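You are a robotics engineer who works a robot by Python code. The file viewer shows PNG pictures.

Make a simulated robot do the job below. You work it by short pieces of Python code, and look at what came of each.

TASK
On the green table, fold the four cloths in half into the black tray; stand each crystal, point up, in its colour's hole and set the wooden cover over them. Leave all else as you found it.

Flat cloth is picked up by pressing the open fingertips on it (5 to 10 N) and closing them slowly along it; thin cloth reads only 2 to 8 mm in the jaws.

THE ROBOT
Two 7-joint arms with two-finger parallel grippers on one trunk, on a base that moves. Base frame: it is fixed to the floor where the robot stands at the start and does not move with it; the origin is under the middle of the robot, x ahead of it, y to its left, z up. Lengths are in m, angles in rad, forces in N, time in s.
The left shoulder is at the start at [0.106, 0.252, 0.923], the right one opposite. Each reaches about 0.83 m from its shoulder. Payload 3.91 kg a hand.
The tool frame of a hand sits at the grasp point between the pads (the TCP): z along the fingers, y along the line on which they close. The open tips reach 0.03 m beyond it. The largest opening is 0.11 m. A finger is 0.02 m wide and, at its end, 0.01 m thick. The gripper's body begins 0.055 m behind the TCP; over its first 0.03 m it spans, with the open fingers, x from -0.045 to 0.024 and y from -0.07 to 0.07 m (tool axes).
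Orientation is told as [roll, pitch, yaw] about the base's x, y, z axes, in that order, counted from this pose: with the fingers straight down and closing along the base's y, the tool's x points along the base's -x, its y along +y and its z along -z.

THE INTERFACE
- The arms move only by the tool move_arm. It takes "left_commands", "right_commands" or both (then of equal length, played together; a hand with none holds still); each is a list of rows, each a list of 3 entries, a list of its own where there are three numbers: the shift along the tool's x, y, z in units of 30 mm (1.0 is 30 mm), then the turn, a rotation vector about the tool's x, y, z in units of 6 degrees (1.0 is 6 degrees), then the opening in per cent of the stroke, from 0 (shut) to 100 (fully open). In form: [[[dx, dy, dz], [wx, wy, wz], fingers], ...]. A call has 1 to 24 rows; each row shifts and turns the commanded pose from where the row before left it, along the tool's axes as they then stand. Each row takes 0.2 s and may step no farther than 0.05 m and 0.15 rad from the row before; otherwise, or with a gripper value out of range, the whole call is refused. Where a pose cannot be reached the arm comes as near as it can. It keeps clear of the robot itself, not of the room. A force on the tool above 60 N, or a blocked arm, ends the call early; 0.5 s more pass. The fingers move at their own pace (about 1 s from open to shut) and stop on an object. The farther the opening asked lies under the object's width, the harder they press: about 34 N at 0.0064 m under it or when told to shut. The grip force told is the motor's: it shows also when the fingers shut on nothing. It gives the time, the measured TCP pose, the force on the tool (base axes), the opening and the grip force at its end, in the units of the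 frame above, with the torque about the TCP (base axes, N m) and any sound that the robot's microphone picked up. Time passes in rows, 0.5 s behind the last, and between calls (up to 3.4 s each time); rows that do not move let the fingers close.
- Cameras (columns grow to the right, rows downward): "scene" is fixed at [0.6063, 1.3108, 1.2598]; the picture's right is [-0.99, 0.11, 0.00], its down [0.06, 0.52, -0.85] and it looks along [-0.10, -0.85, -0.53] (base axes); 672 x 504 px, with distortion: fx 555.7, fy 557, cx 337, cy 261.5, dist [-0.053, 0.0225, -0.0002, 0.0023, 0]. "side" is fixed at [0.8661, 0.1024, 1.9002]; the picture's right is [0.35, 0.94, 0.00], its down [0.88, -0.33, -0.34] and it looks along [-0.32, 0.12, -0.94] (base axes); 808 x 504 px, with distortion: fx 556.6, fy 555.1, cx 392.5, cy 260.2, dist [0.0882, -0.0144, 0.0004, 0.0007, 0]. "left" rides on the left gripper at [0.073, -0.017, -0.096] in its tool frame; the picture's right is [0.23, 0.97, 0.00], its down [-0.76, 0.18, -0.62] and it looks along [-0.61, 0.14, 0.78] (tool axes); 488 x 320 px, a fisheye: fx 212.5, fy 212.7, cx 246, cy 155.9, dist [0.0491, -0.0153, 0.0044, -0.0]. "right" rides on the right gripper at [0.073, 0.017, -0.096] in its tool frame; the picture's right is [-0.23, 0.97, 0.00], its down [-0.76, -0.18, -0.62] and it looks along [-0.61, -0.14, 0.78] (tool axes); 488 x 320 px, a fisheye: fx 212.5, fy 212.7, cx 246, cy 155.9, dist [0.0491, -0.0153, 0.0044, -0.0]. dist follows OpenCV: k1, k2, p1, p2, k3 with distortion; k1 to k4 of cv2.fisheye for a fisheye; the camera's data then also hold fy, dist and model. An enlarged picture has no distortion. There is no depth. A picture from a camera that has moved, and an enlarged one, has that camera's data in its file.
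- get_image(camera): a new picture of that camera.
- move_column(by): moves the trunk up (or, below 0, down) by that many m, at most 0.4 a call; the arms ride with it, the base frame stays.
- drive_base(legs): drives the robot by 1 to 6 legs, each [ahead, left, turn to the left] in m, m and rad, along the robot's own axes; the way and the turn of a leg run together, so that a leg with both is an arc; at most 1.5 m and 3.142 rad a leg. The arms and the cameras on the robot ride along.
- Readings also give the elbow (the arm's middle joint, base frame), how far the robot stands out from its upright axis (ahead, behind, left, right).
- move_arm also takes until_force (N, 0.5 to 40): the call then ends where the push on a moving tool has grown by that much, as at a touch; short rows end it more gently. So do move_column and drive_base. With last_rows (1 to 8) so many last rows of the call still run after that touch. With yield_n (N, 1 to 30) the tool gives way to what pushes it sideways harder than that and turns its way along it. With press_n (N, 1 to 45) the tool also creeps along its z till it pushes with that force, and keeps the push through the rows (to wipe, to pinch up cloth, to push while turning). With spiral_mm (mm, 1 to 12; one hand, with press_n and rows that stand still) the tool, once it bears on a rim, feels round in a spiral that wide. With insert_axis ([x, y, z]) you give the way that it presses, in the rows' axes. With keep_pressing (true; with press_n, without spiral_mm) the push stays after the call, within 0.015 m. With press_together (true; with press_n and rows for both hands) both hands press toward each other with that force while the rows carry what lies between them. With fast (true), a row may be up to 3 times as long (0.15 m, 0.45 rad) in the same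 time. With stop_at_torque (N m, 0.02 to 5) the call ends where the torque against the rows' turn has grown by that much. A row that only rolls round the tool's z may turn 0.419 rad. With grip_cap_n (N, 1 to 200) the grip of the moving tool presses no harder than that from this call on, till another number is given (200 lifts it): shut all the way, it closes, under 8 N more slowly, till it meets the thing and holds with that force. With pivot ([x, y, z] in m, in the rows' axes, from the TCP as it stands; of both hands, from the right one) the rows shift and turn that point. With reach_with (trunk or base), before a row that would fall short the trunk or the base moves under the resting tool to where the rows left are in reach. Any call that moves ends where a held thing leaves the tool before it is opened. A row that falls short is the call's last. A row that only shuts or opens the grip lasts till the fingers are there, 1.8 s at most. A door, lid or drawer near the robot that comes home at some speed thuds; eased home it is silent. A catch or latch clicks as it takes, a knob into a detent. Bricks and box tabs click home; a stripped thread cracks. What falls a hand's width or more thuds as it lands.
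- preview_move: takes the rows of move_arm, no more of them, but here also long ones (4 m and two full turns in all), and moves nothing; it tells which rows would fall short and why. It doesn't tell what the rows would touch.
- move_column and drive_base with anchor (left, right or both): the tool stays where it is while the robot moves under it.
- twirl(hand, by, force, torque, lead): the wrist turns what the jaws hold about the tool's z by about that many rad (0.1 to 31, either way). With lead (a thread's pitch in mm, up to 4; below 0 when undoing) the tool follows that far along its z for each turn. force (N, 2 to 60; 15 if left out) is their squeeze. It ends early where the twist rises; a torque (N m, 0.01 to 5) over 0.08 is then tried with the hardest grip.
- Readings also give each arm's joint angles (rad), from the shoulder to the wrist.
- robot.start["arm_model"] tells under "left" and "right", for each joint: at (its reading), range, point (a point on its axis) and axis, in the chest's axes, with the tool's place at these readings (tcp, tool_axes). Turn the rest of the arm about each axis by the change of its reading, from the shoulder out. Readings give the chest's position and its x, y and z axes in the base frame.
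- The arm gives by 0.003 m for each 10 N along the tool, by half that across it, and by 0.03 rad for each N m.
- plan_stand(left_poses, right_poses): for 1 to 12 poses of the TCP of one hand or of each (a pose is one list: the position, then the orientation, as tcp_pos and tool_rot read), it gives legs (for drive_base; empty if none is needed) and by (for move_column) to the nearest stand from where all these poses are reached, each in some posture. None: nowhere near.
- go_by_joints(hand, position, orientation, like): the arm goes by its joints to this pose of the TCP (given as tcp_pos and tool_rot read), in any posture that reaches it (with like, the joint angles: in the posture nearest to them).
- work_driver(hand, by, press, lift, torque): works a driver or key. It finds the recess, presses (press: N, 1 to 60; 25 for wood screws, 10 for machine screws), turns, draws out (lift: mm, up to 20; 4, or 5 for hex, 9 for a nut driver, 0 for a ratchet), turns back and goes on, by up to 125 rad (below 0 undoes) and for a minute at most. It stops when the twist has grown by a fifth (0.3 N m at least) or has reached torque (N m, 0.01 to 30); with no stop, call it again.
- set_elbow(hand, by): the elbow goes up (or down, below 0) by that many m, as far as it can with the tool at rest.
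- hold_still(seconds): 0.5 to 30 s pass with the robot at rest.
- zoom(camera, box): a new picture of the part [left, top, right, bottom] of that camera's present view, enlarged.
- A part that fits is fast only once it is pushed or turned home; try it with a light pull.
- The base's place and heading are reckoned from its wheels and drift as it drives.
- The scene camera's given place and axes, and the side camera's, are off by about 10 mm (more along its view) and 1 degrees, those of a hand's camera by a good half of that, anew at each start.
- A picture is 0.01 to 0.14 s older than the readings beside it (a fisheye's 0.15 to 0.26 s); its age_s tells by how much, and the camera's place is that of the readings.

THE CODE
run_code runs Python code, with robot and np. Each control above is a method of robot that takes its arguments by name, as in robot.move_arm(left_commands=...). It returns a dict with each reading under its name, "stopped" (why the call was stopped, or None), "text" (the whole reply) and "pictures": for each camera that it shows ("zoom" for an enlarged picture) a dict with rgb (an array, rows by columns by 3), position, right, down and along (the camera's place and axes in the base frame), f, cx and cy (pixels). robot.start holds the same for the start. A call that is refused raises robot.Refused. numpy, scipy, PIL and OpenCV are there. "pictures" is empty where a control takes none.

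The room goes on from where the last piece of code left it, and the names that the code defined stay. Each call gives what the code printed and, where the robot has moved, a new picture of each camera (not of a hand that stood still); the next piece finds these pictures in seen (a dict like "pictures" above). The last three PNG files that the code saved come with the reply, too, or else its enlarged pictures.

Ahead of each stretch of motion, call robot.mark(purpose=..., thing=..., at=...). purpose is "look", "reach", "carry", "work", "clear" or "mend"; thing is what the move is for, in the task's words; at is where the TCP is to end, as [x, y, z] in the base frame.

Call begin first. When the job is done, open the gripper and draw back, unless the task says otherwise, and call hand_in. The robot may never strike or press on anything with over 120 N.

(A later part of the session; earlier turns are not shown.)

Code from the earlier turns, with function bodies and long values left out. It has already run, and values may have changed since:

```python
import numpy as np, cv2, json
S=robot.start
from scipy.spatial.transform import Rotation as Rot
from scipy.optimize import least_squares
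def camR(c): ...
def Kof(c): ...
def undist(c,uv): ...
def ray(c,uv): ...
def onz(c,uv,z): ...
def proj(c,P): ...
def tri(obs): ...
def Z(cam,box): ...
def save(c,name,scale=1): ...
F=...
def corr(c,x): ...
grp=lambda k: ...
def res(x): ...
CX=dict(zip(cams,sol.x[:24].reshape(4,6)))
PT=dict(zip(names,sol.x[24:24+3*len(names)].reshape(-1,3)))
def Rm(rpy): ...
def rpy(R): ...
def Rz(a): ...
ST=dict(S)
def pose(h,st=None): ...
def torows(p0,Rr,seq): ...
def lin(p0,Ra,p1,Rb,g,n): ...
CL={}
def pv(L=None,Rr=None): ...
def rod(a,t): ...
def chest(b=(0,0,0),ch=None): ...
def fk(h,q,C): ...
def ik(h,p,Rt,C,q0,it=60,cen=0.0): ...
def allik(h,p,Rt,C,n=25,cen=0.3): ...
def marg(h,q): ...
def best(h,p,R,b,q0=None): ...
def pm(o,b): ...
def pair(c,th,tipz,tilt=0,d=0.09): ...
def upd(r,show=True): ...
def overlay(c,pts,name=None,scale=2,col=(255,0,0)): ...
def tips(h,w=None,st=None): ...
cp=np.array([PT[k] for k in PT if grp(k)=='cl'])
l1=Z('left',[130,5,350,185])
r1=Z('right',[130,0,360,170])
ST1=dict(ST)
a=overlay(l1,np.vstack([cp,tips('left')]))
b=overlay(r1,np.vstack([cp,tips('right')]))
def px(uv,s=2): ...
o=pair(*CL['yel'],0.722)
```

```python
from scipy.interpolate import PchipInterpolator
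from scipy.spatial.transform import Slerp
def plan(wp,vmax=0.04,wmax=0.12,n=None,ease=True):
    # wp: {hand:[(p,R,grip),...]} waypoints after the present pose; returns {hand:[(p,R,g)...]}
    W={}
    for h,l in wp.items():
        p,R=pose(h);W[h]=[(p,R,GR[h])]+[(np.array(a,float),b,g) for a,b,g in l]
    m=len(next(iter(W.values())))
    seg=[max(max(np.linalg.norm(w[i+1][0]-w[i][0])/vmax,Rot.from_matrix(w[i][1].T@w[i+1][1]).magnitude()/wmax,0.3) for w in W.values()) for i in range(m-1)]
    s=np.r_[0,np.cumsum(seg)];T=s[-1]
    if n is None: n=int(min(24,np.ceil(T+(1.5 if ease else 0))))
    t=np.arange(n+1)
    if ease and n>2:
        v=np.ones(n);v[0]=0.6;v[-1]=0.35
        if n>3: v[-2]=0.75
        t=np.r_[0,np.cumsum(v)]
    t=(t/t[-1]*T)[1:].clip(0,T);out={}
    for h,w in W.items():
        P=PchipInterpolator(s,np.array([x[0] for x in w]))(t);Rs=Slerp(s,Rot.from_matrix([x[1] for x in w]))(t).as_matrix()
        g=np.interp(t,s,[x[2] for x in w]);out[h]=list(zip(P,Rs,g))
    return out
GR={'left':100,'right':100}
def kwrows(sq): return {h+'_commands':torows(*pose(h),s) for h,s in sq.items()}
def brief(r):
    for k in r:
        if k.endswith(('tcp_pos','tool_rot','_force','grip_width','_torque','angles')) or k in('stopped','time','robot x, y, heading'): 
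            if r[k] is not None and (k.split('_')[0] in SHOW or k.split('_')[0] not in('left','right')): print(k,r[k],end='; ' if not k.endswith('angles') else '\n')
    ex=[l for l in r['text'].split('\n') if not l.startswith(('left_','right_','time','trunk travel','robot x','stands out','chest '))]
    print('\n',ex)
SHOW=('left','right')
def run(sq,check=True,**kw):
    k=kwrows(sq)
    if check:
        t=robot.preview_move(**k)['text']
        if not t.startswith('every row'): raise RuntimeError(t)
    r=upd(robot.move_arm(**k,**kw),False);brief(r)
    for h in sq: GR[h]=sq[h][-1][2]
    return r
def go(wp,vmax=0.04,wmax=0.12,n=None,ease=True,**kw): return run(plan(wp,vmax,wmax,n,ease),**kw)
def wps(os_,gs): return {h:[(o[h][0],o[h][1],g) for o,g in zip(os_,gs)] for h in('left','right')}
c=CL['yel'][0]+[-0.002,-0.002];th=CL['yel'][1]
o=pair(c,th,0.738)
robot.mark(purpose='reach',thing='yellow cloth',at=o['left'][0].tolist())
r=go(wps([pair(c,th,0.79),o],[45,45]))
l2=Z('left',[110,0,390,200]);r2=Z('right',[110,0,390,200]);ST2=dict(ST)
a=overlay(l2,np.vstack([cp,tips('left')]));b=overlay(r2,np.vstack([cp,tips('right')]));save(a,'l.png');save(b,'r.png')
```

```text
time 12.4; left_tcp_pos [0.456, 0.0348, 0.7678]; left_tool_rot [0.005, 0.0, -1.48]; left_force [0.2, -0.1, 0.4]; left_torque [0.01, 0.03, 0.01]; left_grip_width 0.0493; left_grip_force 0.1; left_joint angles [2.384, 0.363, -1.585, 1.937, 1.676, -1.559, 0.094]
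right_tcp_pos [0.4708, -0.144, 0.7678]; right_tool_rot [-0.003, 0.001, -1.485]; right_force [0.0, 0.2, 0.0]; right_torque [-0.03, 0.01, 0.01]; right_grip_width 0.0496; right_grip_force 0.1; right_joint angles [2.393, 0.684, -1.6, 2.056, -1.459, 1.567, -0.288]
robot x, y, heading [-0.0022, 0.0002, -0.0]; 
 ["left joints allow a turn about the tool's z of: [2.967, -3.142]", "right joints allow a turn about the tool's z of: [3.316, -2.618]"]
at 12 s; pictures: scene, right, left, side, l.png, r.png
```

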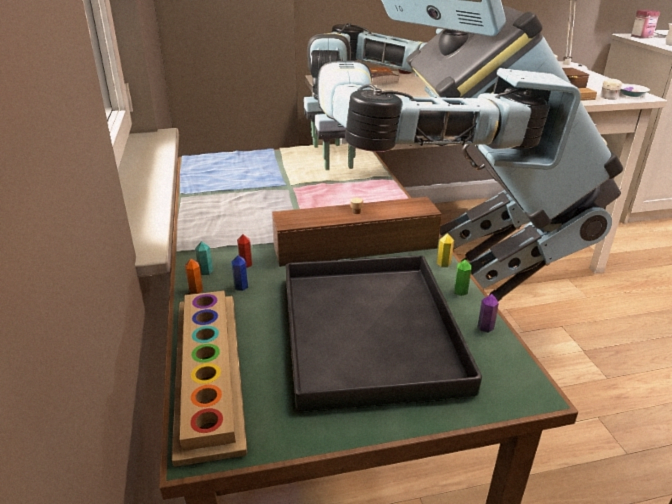

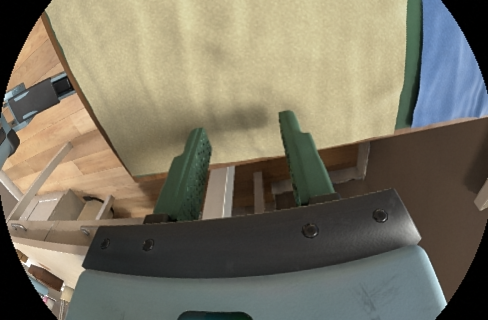

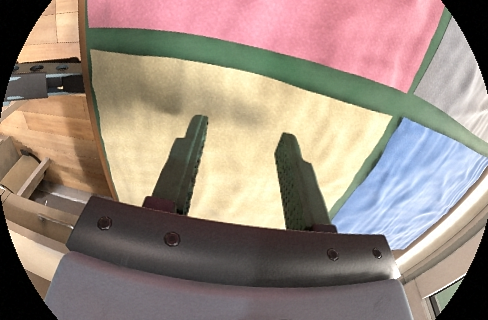

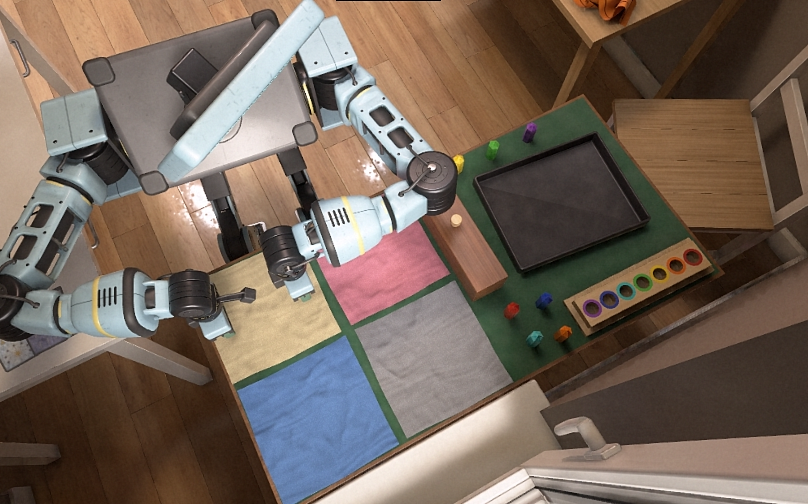

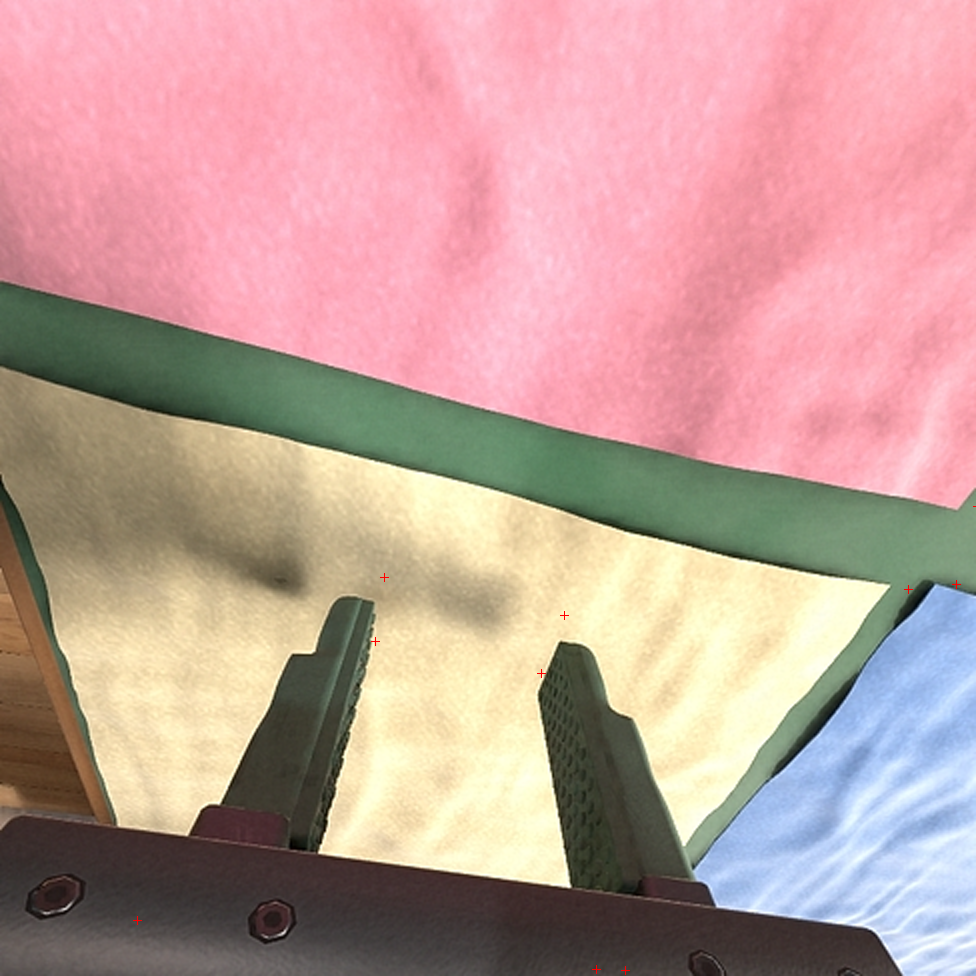

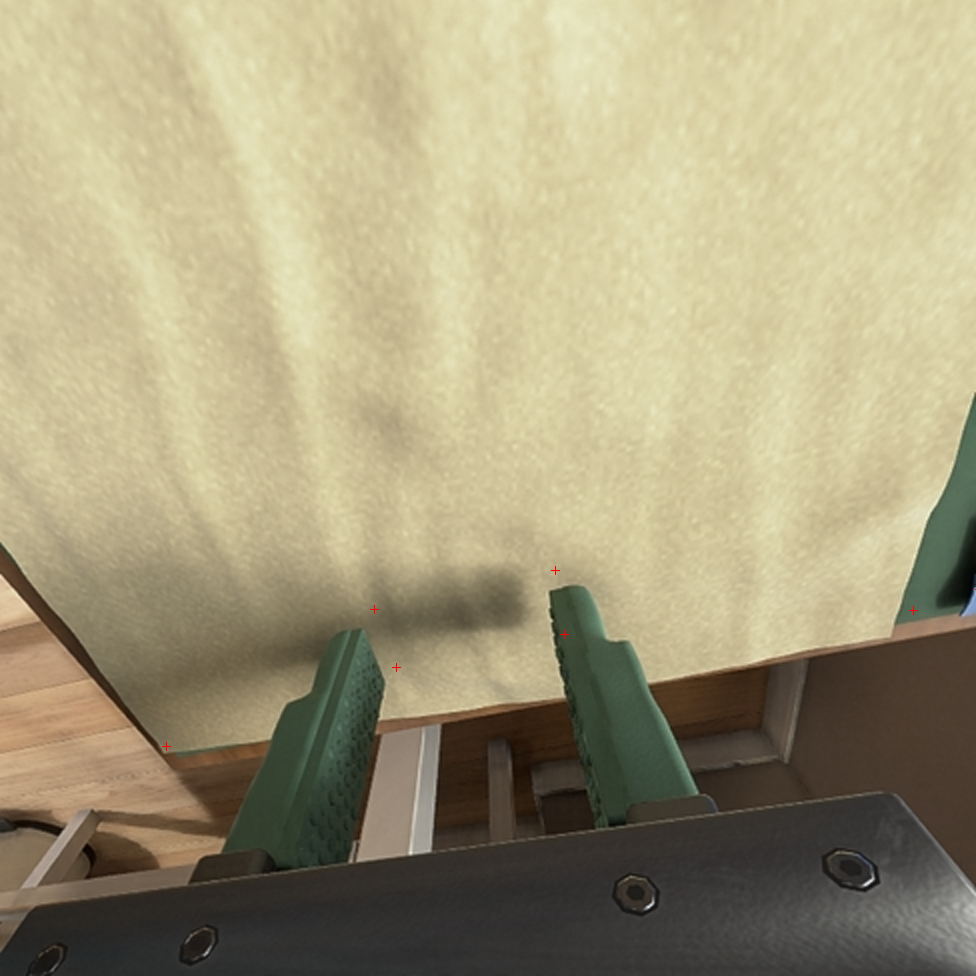

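```python
HO=[] # hand-camera observations: (hand,cam,st,kind,key,uv)
def fing(h,c,st,pp):
    for uv,(sx,sy) in zip(pp,((1,-1),(-1,-1),(1,1),(-1,1))):
        if uv is not None: HO.append((h,c,st,'f',(sx,sy),px(uv)))
fing('left',l1,ST1,[(223,601),(226,702),(790,720),(749,790)]);fing('right',r1,ST1,[(222,729),(263,795),(752,622),(752,715)])
fing('left',l2,ST2,[(373,600),None,(561,642),(538,696)]);fing('right',r2,ST2,[(364,629),(383,682),(550,590),None])
for k,uv in {'yel_n+':(201,244),'yel_f+':(819,412),'yel_n-':(221,764),'yel_f-':(633,832),'pink_n-':(195,189),'pink_f-':(849,349),'blue_n+':(850,409),'grey_n-':(871,349)}.items(): HO.append(('left',l1,ST1,'p',k,px(uv)))
for k,uv in {'yel_n-':(264,602),'yel_f-':(774,491),'blue_n-':(815,471)}.items(): HO.append(('right',r1,ST1,'p',k,px(uv)))
for k,uv in {'yel_f+':(891,584),'pink_f-':(958,510),'blue_n+':(933,583)}.items(): HO.append(('left',l2,ST2,'p',k,px(uv)))
HO.append(('left',seen['left'],ST2,'p','yel_n+',np.array([91,49.])))
for k,uv in {'yel_n-':(163,753),'yel_f-':(892,637)}.items(): HO.append(('right',r2,ST2,'p',k,px(uv)))
for k in F:
    for c_,uv in F[k]:
        if c_['name'] in('left','right'): HO.append((c_['name'],c_,dict(S),'p',k,np.array(uv,float)))
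def hcam(h,c,st,x):
    p,R=pose(h,st);Q=R@Rot.from_rotvec(x[3:6]).as_matrix()@R.T;d=dict(c);d['position']=np.array(c['position'])+R@x[:3]
    for k in('right','down','along'): d[k]=Q@np.array(c[k])
    return d
def calib(show=True):
    keys=[]
    for o in HO:
        if (o[0],id(o[2])) not in keys and o[3]=='p': keys.append((o[0],id(o[2])))
    nd=[undist(o[1],o[5])[0] for o in HO]
    def f(x,pr=False):
        X={'left':x[:6],'right':x[6:12]};L=x[12];E=x[13:].reshape(-1,6);r=[]
        for h in X: r+=list(X[h][:3]/0.005)+list(X[h][3:]/0.008)
        r.append((L-0.028)/0.003)
        for e,k in zip(E,keys):
            st=next(o[2] for o in HO if id(o[2])==k[1]);drove=abs(st['robot x, y, heading'][0]+0.0022)+abs(st['robot x, y, heading'][1])>0.003
            r+=list(e/np.array([0.02,0.02,0.003,0.005,0.005,0.03] if drove else [0.003]*3+[0.005]*3))
        for o,n in zip(HO,nd):
            h,c,st,kind,k,uv=o;d=hcam(h,c,st,X[h]);p,R=pose(h,st)
            if kind=='f': P=p+R@np.array([k[0]*0.01,k[1]*st[h+'_grip_width']/2,L]);s=0.0005
            else:
                e=E[keys.index((h,id(st)))];P=p+Rot.from_rotvec(e[3:]).apply(PT[k]-p)+e[:3];s=0.0012 if grp(k)=='cl' else 0.0005
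            Q=camR(d)@(P-d['position']);rr=(Q[:2]/Q[2]-n)*Q[2]/np.sqrt(1+n@n);r+=list(rr/s)
            if pr: print(h,kind,k,np.round(rr*1000,1))
        return np.array(r)
    s=least_squares(f,np.r_[np.zeros(12),0.028,np.zeros(6*len(keys))],loss='soft_l1',x_scale=0.01)
    if show: f(s.x,True)
    print('left',s.x[:6],'right',s.x[6:12],'L',s.x[12])
    for k,e in zip(keys,s.x[13:].reshape(-1,6)): print(k[0],next(o[2] for o in HO if id(o[2])==k[1])['time'],e)
    return {'left':s.x[:6],'right':s.x[6:12]},s.x[12]
HX,TL=calib()
```

```text
left f (1, -1) [-0.2 -0. ]
left f (-1, -1) [-0.2 -1.6]
left f (1, 1) [ 0.4 -0.4]
left f (-1, 1) [0.1 0.3]
right f (1, -1) [ 0.1 -0.2]
right f (-1, -1) [-0.1  0.9]
right f (1, 1) [0.2 0. ]
right f (-1, 1) [-0.  -0.9]
left f (1, -1) [1.1 0.7]
left f (1, 1) [-0.1 -0.5]
left f (-1, 1) [-0.2  0. ]
right f (1, -1) [-0.4 -0.5]
right f (-1, -1) [0.9 0.9]
right f (1, 1) [-0.8  0.1]
left p yel_n+ [-0.3  0.2]
left p yel_f+ [0.4 1.2]
left p yel_n- [ 0.2 -1.4]
left p yel_f- [-0.2 -0. ]
left p pink_n- [0.1 0.3]
left p pink_f- [-0.6 -0.4]
left p blue_n+ [0.4 0.1]
left p grey_n- [ 0.2 -0.3]
right p yel_n- [ 0.4 -0. ]
right p yel_f- [ 0.2 -1. ]
right p blue_n- [-1.   0.4]
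left p yel_f+ [-0.1  1. ]
left p pink_f- [-0.4 -0.2]
left p blue_n+ [ 0.9 -0. ]
left p yel_n+ [-0.2  0.1]
right p yel_n- [-0.   0.4]
right p yel_f- [ 0.  -1.2]
left p c_yellow [-0.1  0.1]
left p c_yellow [-0.1  0.1]
left p c_green [-0.   0.1]
left p c_purple [-0.   0.1]
left p cov_n- [-0.   0.1]
left p cov_n+ [-0.1  0.1]
right p tab_n- [0.1 0. ]
right p pink_f- [-0.1 -0. ]
right p pink_n- [0.2 0.5]
right p yel_n+ [0.1 0.3]
right p yel_n- [0.4 0. ]
right p yel_f+ [-0.  0.]
left p pink_n+ [-0.1  0.4]
left [ 0.0064 -0.      0.002  -0.0026 -0.0202 -0.002 ] right [ 0.0026  0.0028 -0.0007  0.0021 -0.0011 -0.0084] L 0.023849040661906552
left 10.7 [-0.0014 -0.0003  0.0029 -0.0032  0.0025  0.0015]
right 10.7 [ 0.0005 -0.001   0.0042 -0.0008 -0.0007 -0.0008]
left 12.4 [-0.0008  0.0016 -0.005  -0.      0.0007  0.0004]
right 12.4 [-0.0004 -0.0032  0.0007 -0.0002 -0.0012 -0.0018]
left 0.0 [-0.004   0.0025 -0.0006  0.001   0.0011 -0.0005]
left 0.0 [-0.0048  0.0033 -0.0007  0.0011  0.0011 -0.0006]
left 0.0 [-0.0039 -0.0006 -0.0005 -0.0003  0.001   0.0003]
left 0.0 [-0.0025  0.0003 -0.0001  0.0001  0.0009  0.0007]
left 0.0 [-0.0032 -0.     -0.0004  0.0002  0.0009 -0.0011]
left 0.0 [-0.0042  0.0018 -0.001   0.001   0.001  -0.0009]
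right 0.0 [-0.     -0.0039 -0.0007 -0.002  -0.      0.0002]
right 0.0 [-0.0003  0.0007  0.0006  0.0011 -0.0001  0.0007]
right 0.0 [-0.0017 -0.0003 -0.0004 -0.0006  0.001   0.0018]
right 0.0 [-0.001  -0.0001 -0.0002 -0.0003  0.0006  0.0011]
right 0.0 [-0.     -0.0025 -0.0007 -0.0016 -0.      0.0001]
right 0.0 [-0.0001  0.0002  0.0001  0.0003 -0.      0.0002]
left 0.0 [-0.0025 -0.0002 -0.0001 -0.0001  0.0012 -0.0011]
at 12 s; pictures: none, as the robot has not moved
```

```python
def pinch(drop,nwait=5,F_=7,g0=45):
    rows=[[[0,0,drop/0.03/2],[0,0,0],g0]]*2+[[[0,0,0],[0,0,0],g0]]*nwait+[[[0,0,0],[0,0,0],g] for g in list(range(g0-5,14,-5))+[8,0,0,0]]
    r=upd(robot.move_arm(left_commands=rows,right_commands=rows,press_n=F_),False);brief(r);GR['left']=GR['right']=0;return r
robot.mark(purpose='work',thing='yellow cloth',at=[0.456,0.035,0.748])
r=pinch(0.012,6)
```

```text
time 22.4; left_tcp_pos [0.4556, 0.0346, 0.7493]; left_tool_rot [-0.002, 0.002, -1.48]; left_force [-2.3, 1.3, 7.1]; left_torque [-0.03, 0.06, 0.02]; left_grip_width 0.0019; left_grip_force 16.2; left_joint angles [2.346, 0.361, -1.6, 1.936, 1.639, -1.545, 0.093]
right_tcp_pos [0.4709, -0.1437, 0.7536]; right_tool_rot [0.005, 0.003, -1.485]; right_force [0.3, -0.3, 6.8]; right_torque [-0.02, -0.03, 0.0]; right_grip_width 0.0022; right_grip_force 23.9; right_joint angles [2.361, 0.688, -1.611, 2.065, -1.503, 1.55, -0.281]
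robot x, y, heading [-0.0022, 0.0002, -0.0]; 
 ["left joints allow a turn about the tool's z of: [2.967, -3.142]", "right joints allow a turn about the tool's z of: [3.316, -2.618]"]
at 22 s; pictures: scene, right, left, side
```

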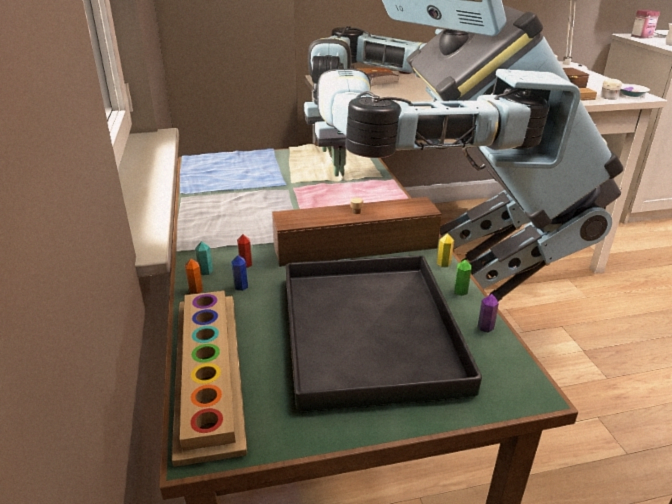

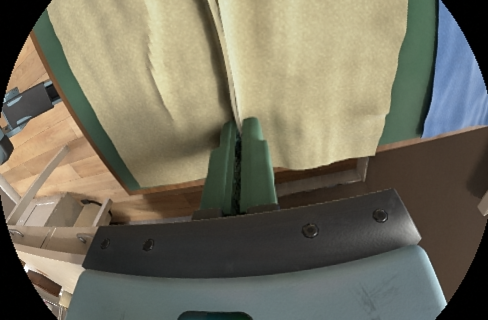

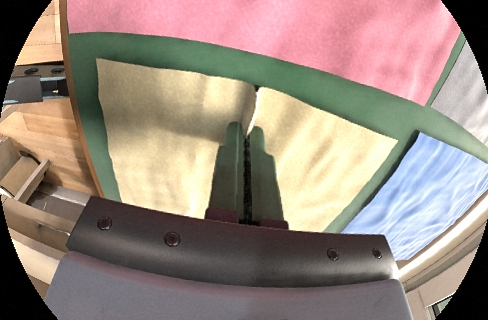

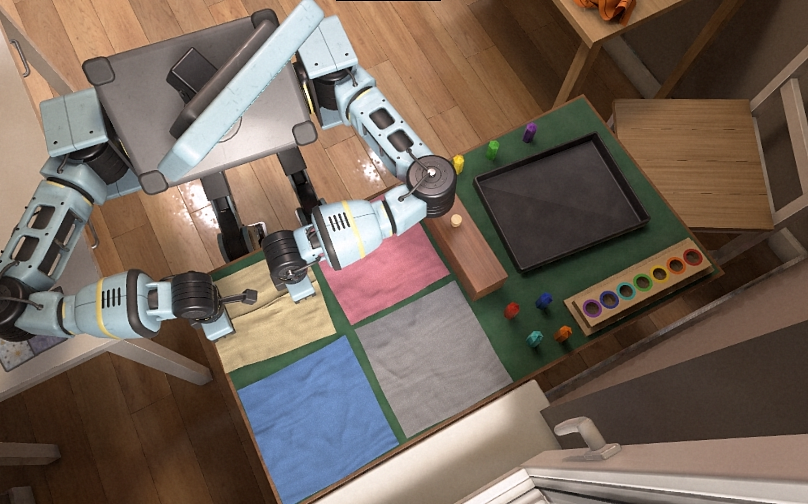

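```python
zz=Z('left',[190,60,320,160]);zz2=Z('scene',[280,120,400,200]);save(zz,'a.png');save(zz2,'b.png')
DZ={'left':-0.002,'right':0.002}   # measured height offsets of the two hands
def pairz(c,th,tipz,tilt=0,d=0.09):
    o=pair(c,th,tipz,tilt,d);return {h:(o[h][0]+[0,0,DZ[h]],o[h][1]) for h in o}
o=pairz(c+[0.01,0.02],th*0.5,0.955,0.2)
robot.mark(purpose='carry',thing='yellow cloth',at=o['left'][0].tolist())
r=go(wps([pairz(c,th,0.76),pairz(c,th,0.85,0.05),o],[0,0,0]),vmax=0.022)
zz3=Z('scene',[270,10,410,150]);save(zz3,'c.png')
```

```text
time 25.5; left_tcp_pos [0.4633, 0.0549, 0.9804]; left_tool_rot [0.204, -0.003, -1.526]; left_force [0.0, -1.3, 0.6]; left_torque [-0.05, 0.02, 0.01]; left_grip_width 0.0019; left_grip_force 15.5; left_joint angles [2.721, 0.37, -1.335, 1.792, 1.878, -1.834, -0.035]
right_tcp_pos [0.4733, -0.1247, 0.9835]; right_tool_rot [0.19, 0.0, -1.524]; right_force [0.0, 1.6, -0.1]; right_torque [0.02, 0.04, 0.01]; right_grip_width 0.0022; right_grip_force 23.9; right_joint angles [2.749, 0.572, -1.375, 1.855, -1.222, 1.822, -0.264]
robot x, y, heading [-0.0022, 0.0002, -0.0]; 
 ["left joints allow a turn about the tool's z of: [2.967, -3.142]", "right joints allow a turn about the tool's z of: [3.316, -2.793]"]
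at 26 s; pictures: scene, right, left, side, a.png, b.png, c.png
```

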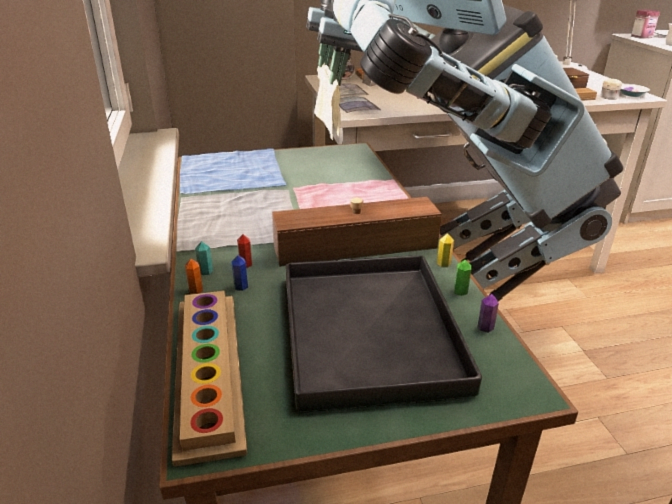

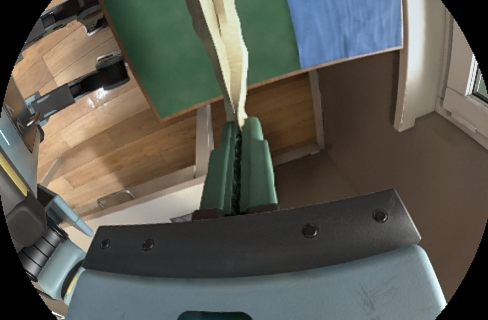

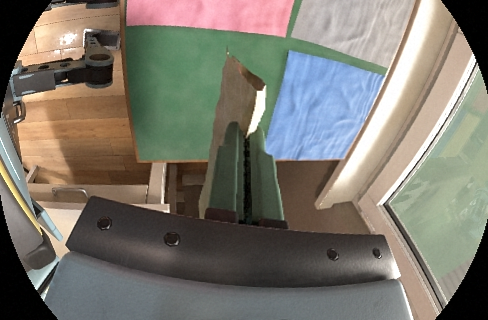

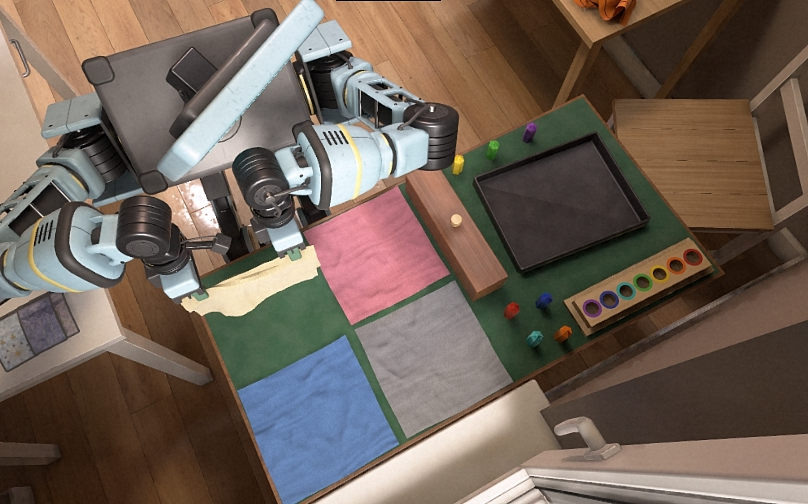

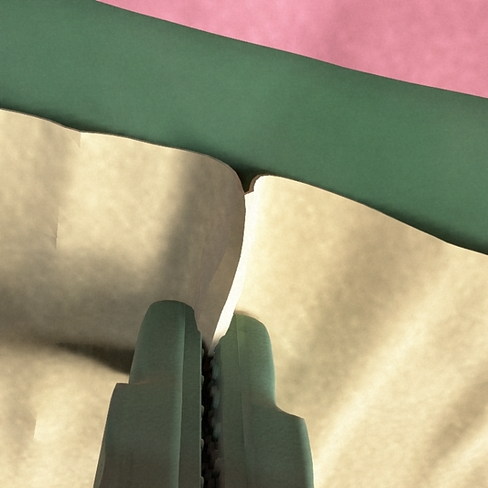

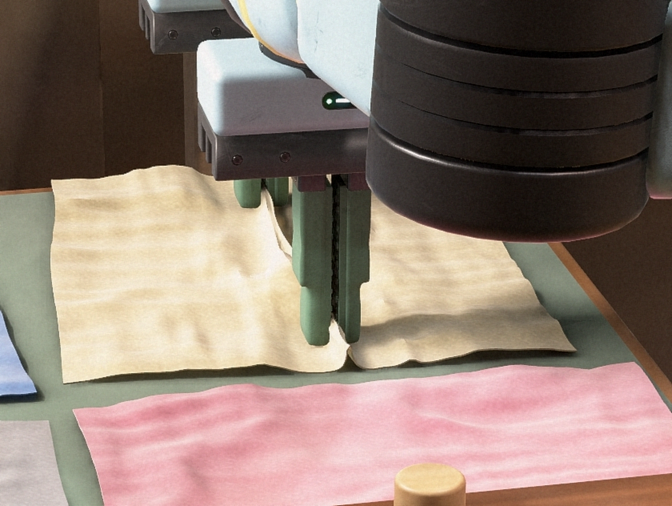

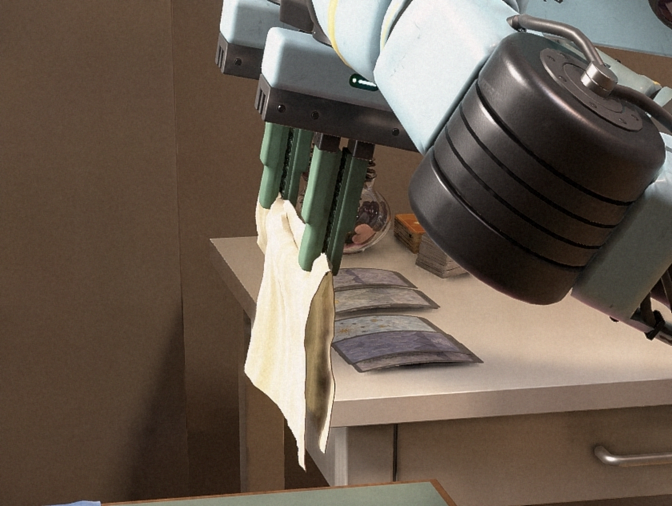

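```python
def ony(c,uv,y):
    o_,d_=ray(c,uv);return o_+d_*(y-o_[1])/d_[1]
cz=corr(zz3,CX['scene'])
for uv in((305,470),(323,454),(311,270),(325,254)): print(uv,ony(cz,uv,0.088 if uv[1]!=270 else 0.066))
print(ony(cz,(245,372),-0.158))
TY=0.645;TH=0.008
def laypath(xe,zf,Lh=0.112,tilt=0.4,y=TY,th=TH,pz=None):
    pz=pz or pairz
    pts=[(xe+0.025,zf+Lh+0.03,0.2),(xe+0.012,zf+Lh+0.002,0.2),(xe-0.02,zf+Lh-0.012,0.24),(xe-0.068,zf+0.068,0.32),(xe-Lh+0.012,zf+0.028,0.38),(xe-Lh,zf+0.010,tilt)]
    return [pz([x,y],th,z,t) for x,z,t in pts]
def tob(o,b):
    # the same pose relative to the robot, were the robot at stand b instead of where it is
    cur=ST['robot x, y, heading'];Q=Rz(cur[2]-b[2])
    return {h:(Q@(o[h][0]-[b[0],b[1],0])+[cur[0],cur[1],0],Q@o[h][1]) for h in o}
for b in((-0.05,0.46,0.14),(-0.04,0.42,0.2),(-0.05,0.5,0.1),(-0.03,0.44,0.14)):
    os_=laypath(0.54,0.724)
    sq=plan(wps([tob(o,b) for o in os_],[0]*6),vmax=0.03)
    print(b,np.round([pm(o,b) for o in os_],2),robot.preview_move(**kwrows(sq))['text'][:300])
```

```text
(305, 470) [0.4815 0.088  0.8338]
(323, 454) [0.4699 0.088  0.8441]
(311, 270) [0.4754 0.066  0.955 ]
(325, 254) [0.4691 0.088  0.9698]
[ 0.5023 -0.158   0.8252]
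(-0.05, 0.46, 0.14) [0.31 0.34 0.37 0.42 0.29 0.22] every row is in reach
(-0.04, 0.42, 0.2) [0.31 0.35 0.38 0.41 0.32 0.26] every row is in reach
(-0.05, 0.5, 0.1) [0.3  0.34 0.36 0.41 0.25 0.19] every row is in reach
(-0.03, 0.44, 0.14) [0.3  0.33 0.36 0.41 0.22 0.16] every row is in reach
at 26 s; pictures: scene, side
```

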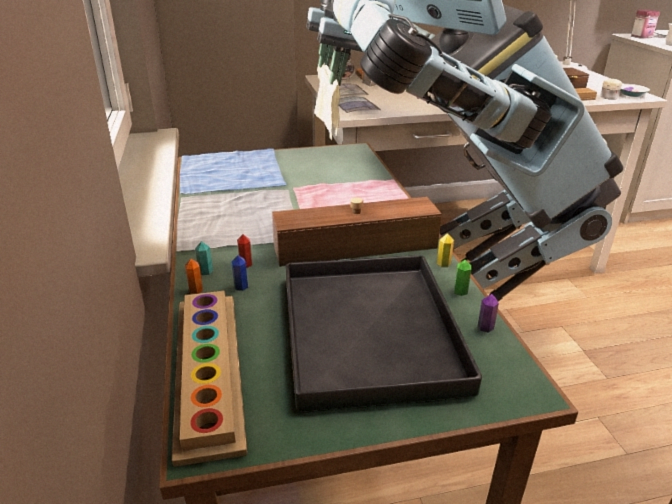

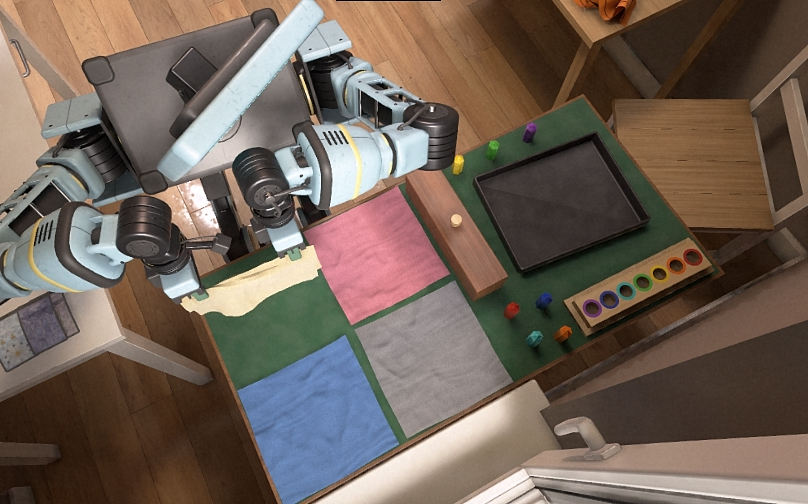

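```python
def drive_to(b,**kw):
    cur=ST['robot x, y, heading'];t=b[2]-cur[2];d=Rz(-cur[2]-t/2)@np.array([b[0]-cur[0],b[1]-cur[1],0])/np.sinc(t/2/np.pi)
    r=upd(robot.drive_base(legs=[[float(d[0]),float(d[1]),float(t)]],**kw),False);brief(r);return r
BT=(-0.045,0.45,0.15)
ow=pairz([0.555,TY],TH,0.955,0.2);o=tob(ow,BT);print(o['left'][0],o['right'][0])
robot.mark(purpose='carry',thing='yellow cloth',at=ow['left'][0].tolist())
r=go(wps([o],[0]),vmax=0.03)
r=drive_to(BT)
```

```text
[0.627  0.1933 0.9824] [0.6016 0.0151 0.9864]
time 28.5; left_tcp_pos [0.6272, 0.1935, 0.9815]; left_tool_rot [0.196, 0.0, -1.716]; left_force [-0.3, -1.5, 0.5]; left_torque [-0.03, 0.02, 0.02]; left_grip_width 0.0019; left_grip_force 15.7; left_joint angles [2.621, 0.517, -1.379, 1.302, 1.656, -1.848, -0.897]
right_tcp_pos [0.6026, 0.0146, 0.986]; right_tool_rot [0.201, -0.002, -1.716]; right_force [0.1, 1.6, 0.2]; right_torque [0.02, 0.0, 0.02]; right_grip_width 0.0022; right_grip_force 23.4; right_joint angles [2.723, 0.0, -1.494, 1.009, -1.407, 1.798, -0.396]
robot x, y, heading [-0.0022, 0.0002, -0.0]; 
 ["left joints allow a turn about the tool's z of: [2.094, -3.84]", "right joints allow a turn about the tool's z of: [3.491, -2.618]"]
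time 33.1; left_tcp_pos [0.5516, 0.731, 0.9819]; left_tool_rot [0.197, 0.0, -1.571]; left_force [0.0, -1.8, 0.8]; left_torque [0.0, 0.04, 0.02]; left_grip_width 0.0019; left_grip_force 16.0; left_joint angles [2.621, 0.517, -1.377, 1.304, 1.656, -1.848, -0.895]
right_tcp_pos [0.5524, 0.5505, 0.9866]; right_tool_rot [0.201, -0.004, -1.571]; right_force [-0.1, 2.3, 0.3]; right_torque [-0.02, 0.02, -0.01]; right_grip_width 0.0022; right_grip_force 23.2; right_joint angles [2.723, 0.002, -1.492, 1.011, -1.405, 1.798, -0.394]
robot x, y, heading [-0.0435, 0.4526, 0.148]; 
 []
at 33 s; pictures: scene, right, left, side
```

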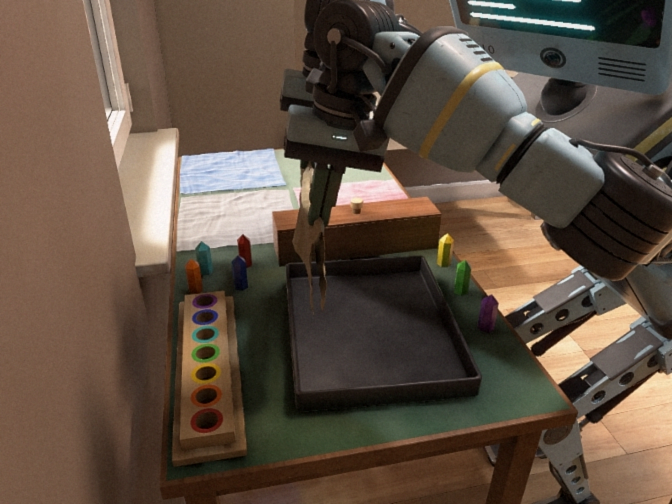

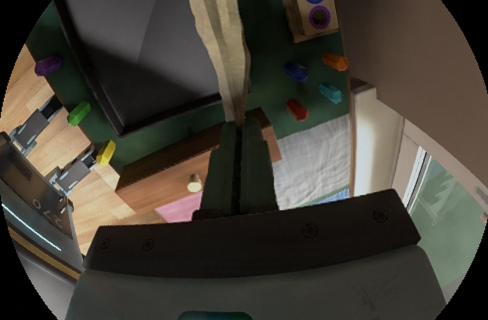

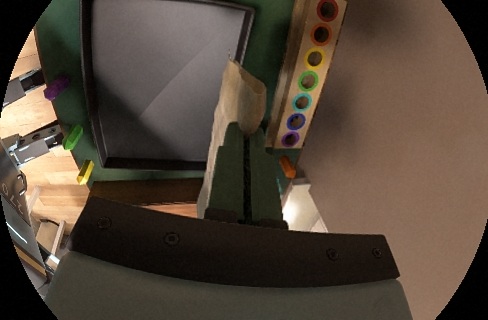

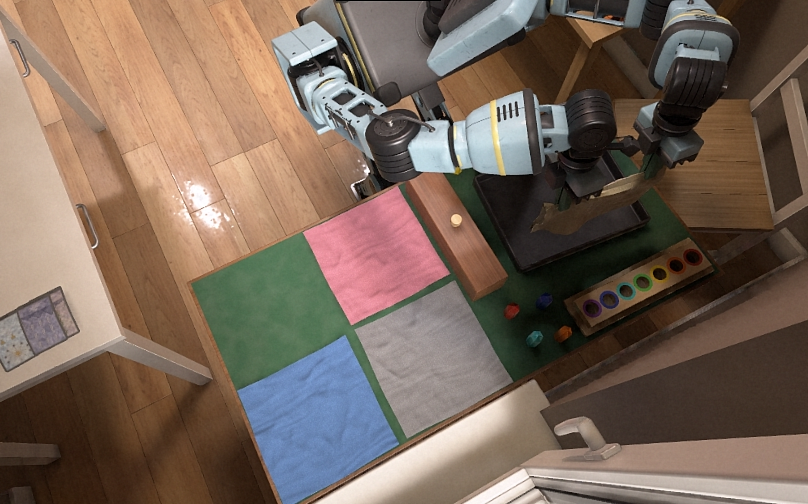

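```python
def HC(h,c,st=None): return hcam(h,c,st or ST,HX[h])
def gam(a,g=0.6): return (255*(a/255.)**g).astype(np.uint8)
def ov(h,c,pts,name,scale=2,g=0.7):
    d=HC(h,c) if h in HX else corr(c,CX[h]);d=dict(d);d['rgb']=gam(c['rgb'],g);return overlay(d,pts,name,scale,(255,255,255))
allp=np.array([PT[k] for k in PT])
ST3=dict(ST);l3=Z('left',[230,0,400,185]);r3=Z('right',[180,0,370,150]);r3b=Z('right',[30,40,210,200])
ov('left',l3,allp,'l.png');ov('right',r3,allp,'r.png');ov('right',r3b,allp,'r2.png');
```

```text
at 33 s; pictures: l.png, r.png, r2.png
```

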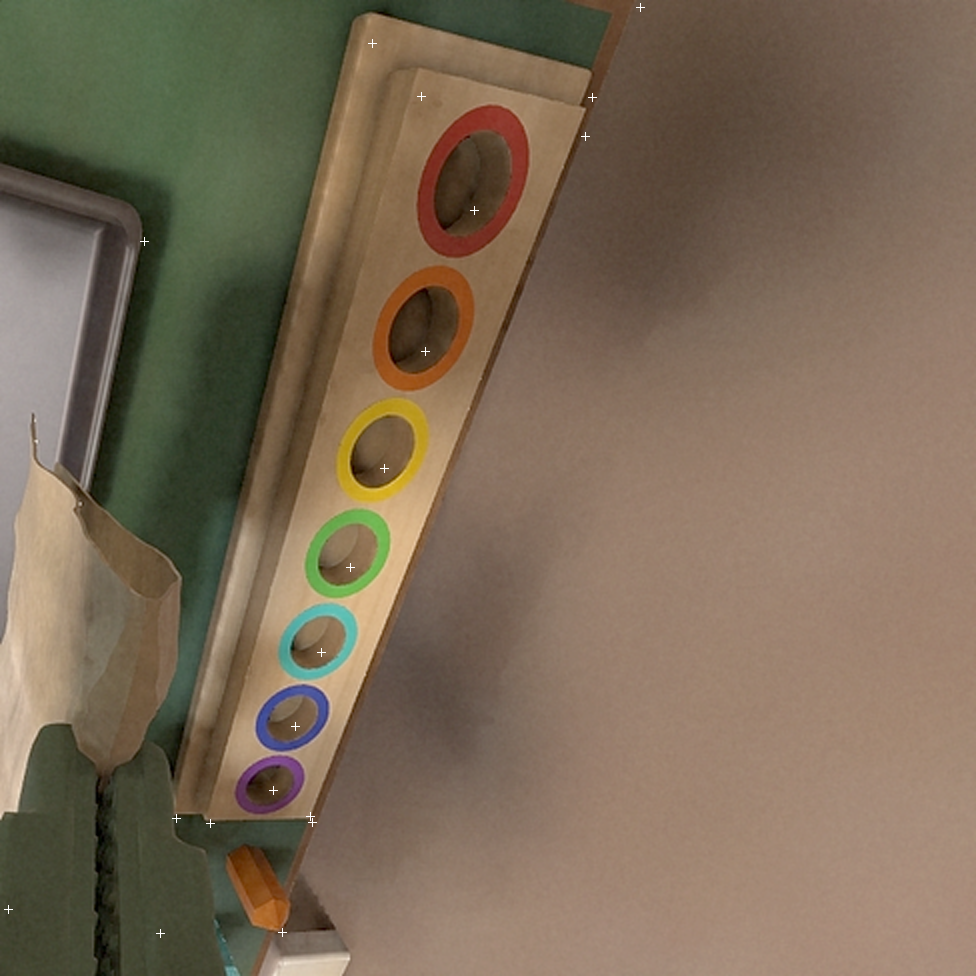

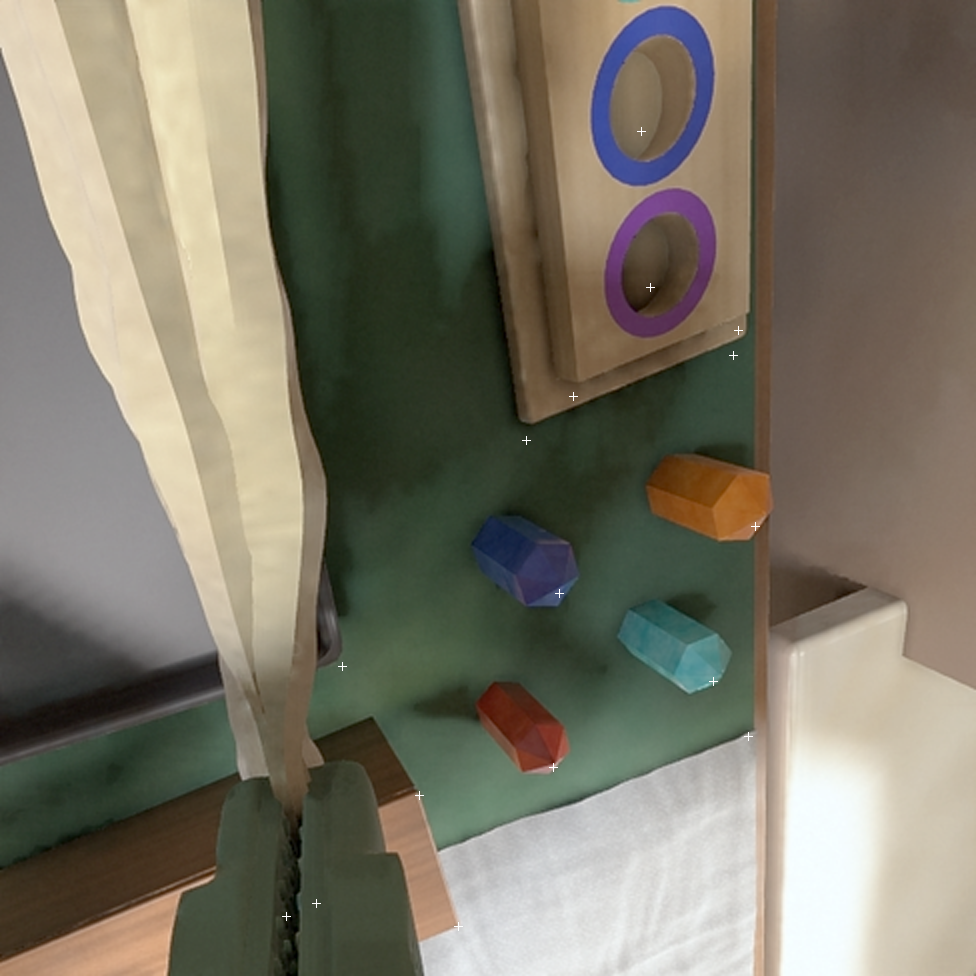

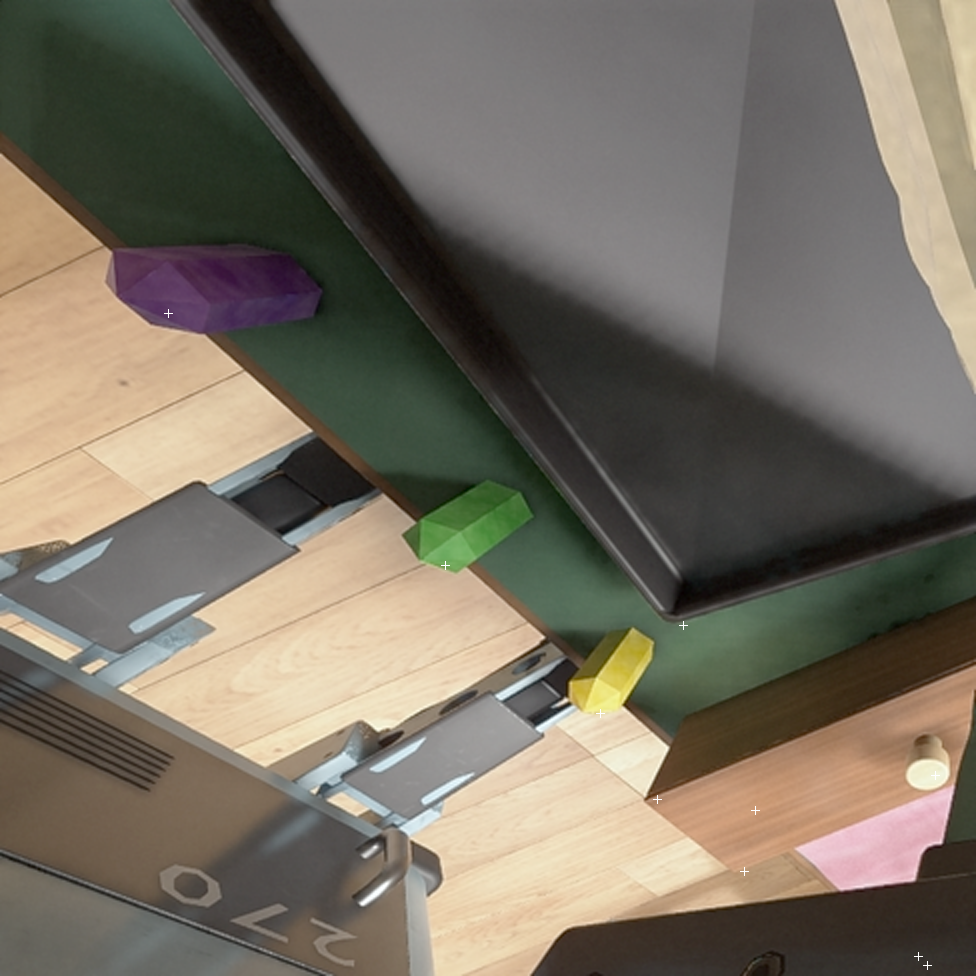

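```python
os_=laypath(0.542,0.724,Lh=0.114,y=TY+0.005)
robot.mark(purpose='carry',thing='yellow cloth',at=os_[-1]['left'][0].tolist())
r=go(wps(os_,[0]*6),vmax=0.016)
save(gam(Z('scene',[270,230,490,410])['rgb']),'a.png');save(gam(Z('left',[140,20,380,200])['rgb']),'b.png')
```

```text
time 38.1; left_tcp_pos [0.4154, 0.7387, 0.7594]; left_tool_rot [0.402, 0.002, -1.562]; left_force [0.2, -0.9, 0.6]; left_torque [-0.01, 0.09, 0.01]; left_grip_width 0.0019; left_grip_force 15.7; left_joint angles [2.253, 1.016, -1.503, 2.311, 1.23, -1.459, -0.398]
right_tcp_pos [0.417, 0.5601, 0.7644]; right_tool_rot [0.393, 0.002, -1.564]; right_force [-0.3, 1.2, 0.2]; right_torque [0.0, 0.0, 0.0]; right_grip_width 0.0022; right_grip_force 23.4; right_joint angles [2.51, 0.073, -1.724, 1.895, -1.752, 1.513, 0.398]
robot x, y, heading [-0.0434, 0.4522, 0.146]; 
 ["left joints allow a turn about the tool's z of: [2.618, -3.491]", "right joints allow a turn about the tool's z of: [2.793, -3.316]"]
at 38 s; pictures: scene, right, left, side, a.png, b.png
```

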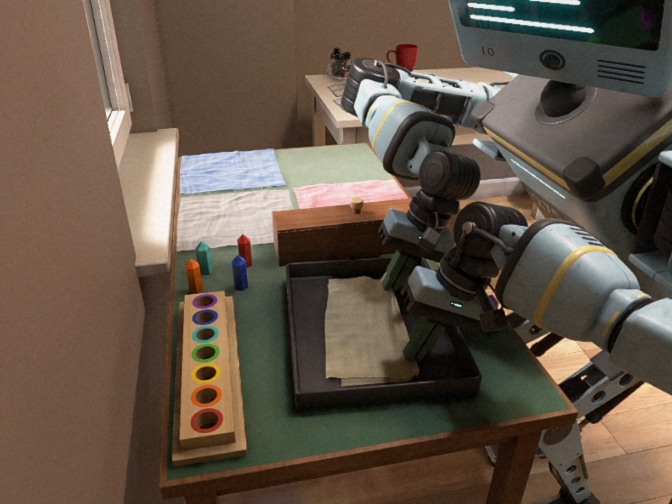

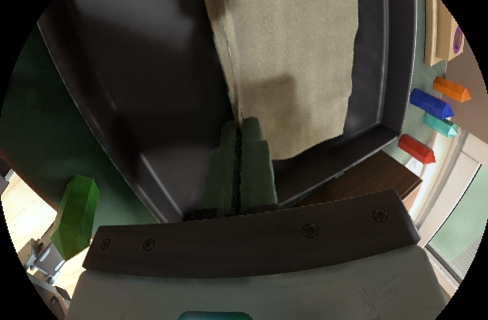

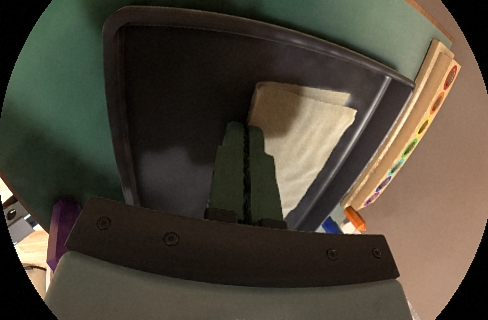

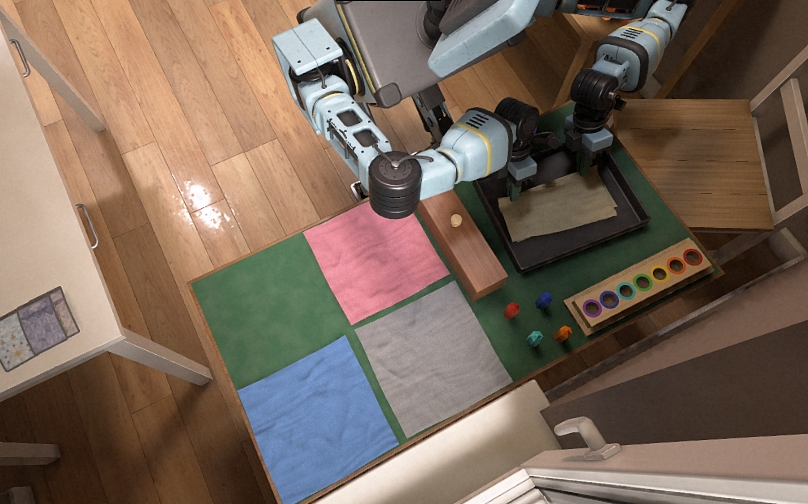

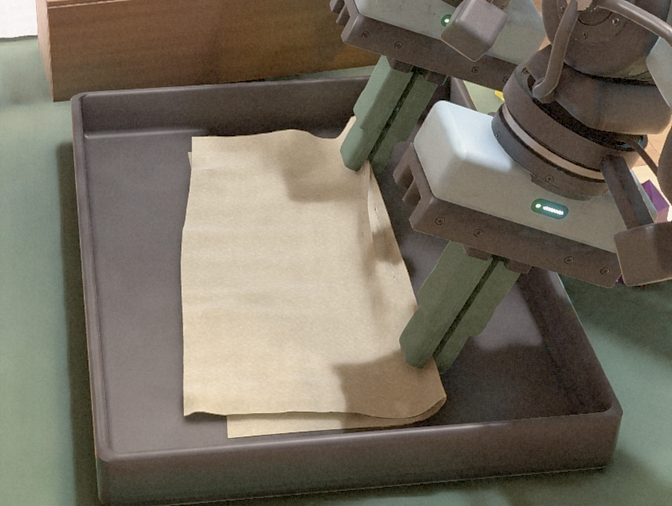

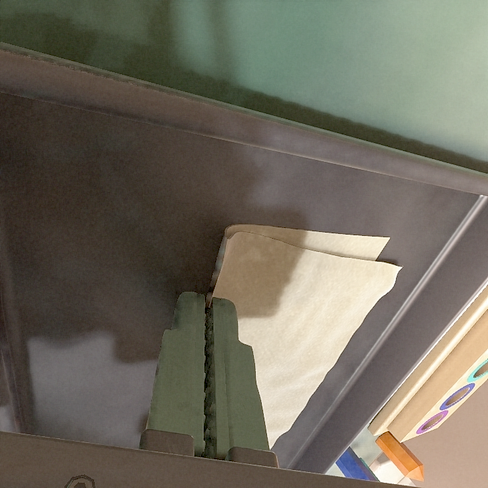

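```python
def release_seq(xf,zt,y,tilt=0.4,th=TH,pz=None):
    pz=pz or pairz
    a=[pz([xf,y],th,zt+0.001,tilt),pz([xf-0.001,y],th,zt+0.003,tilt),pz([xf-0.003,y],th,zt+0.007,tilt),pz([xf-0.008,y],th,zt+0.018,tilt*0.95),pz([xf-0.012,y],th,zt+0.04,tilt*0.8)]
    return {h:[(o[h][0],o[h][1],g) for o,g in zip(a,(16,22,26,30,34))] for h in('left','right')}
def chain(sq,wp,**kw):
    # plan on from the end of sq
    keep=dict(ST),dict(GR)
    for h in sq: ST[h+'_tcp_pos']=sq[h][-1][0];ST[h+'_tool_rot']=rpy(sq[h][-1][1]);GR[h]=sq[h][-1][2]
    try: s2=plan(wp,**kw)
    finally: ST.update(keep[0]);GR.update(keep[1])
    return {h:sq[h]+s2[h] for h in sq}
cb=tuple(ST['robot x, y, heading'])
for b in(cb,(-0.04,0.35,0.12),(-0.04,0.28,0.12),(-0.03,0.2,0.12)):
    os_=[pairz(*CL['pink'],0.87),pairz(*CL['pink'],0.722),pairz(CL['pink'][0]+[0.02,0],CL['pink'][1],0.955,0.2)]
    sq=plan(wps([tob(o,b) for o in os_],[0]*3),vmax=0.045)
    print(b,np.round([pm(o,b) for o in os_],2),robot.preview_move(**kwrows(sq))['text'][:400])
```

```text
(-0.0434, 0.4522, 0.146) [-0.03 -0.01 -0.06] left hand would fall short: row 8, 9, 10, 11, 12, 13, 14, 15, 16, 17, 18, 19, 20, 21 (row 8: the arm would meet the robot's body; short by 0.031 m and 0.035 rad; no clear posture reaches the last pose from here; it does with the base 0.0 m ahead and -0.1 to the left and the trunk moved by 0.3; with reach_with the robot looks for a place from which the rows are in reach)
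(-0.04, 0.35, 0.12) [0.12 0.33 0.05] every row is in reach
(-0.04, 0.28, 0.12) [0.18 0.37 0.1 ] every row is in reach
(-0.03, 0.2, 0.12) [0.24 0.43 0.15] every row is in reach
at 38 s; pictures: scene, side
```

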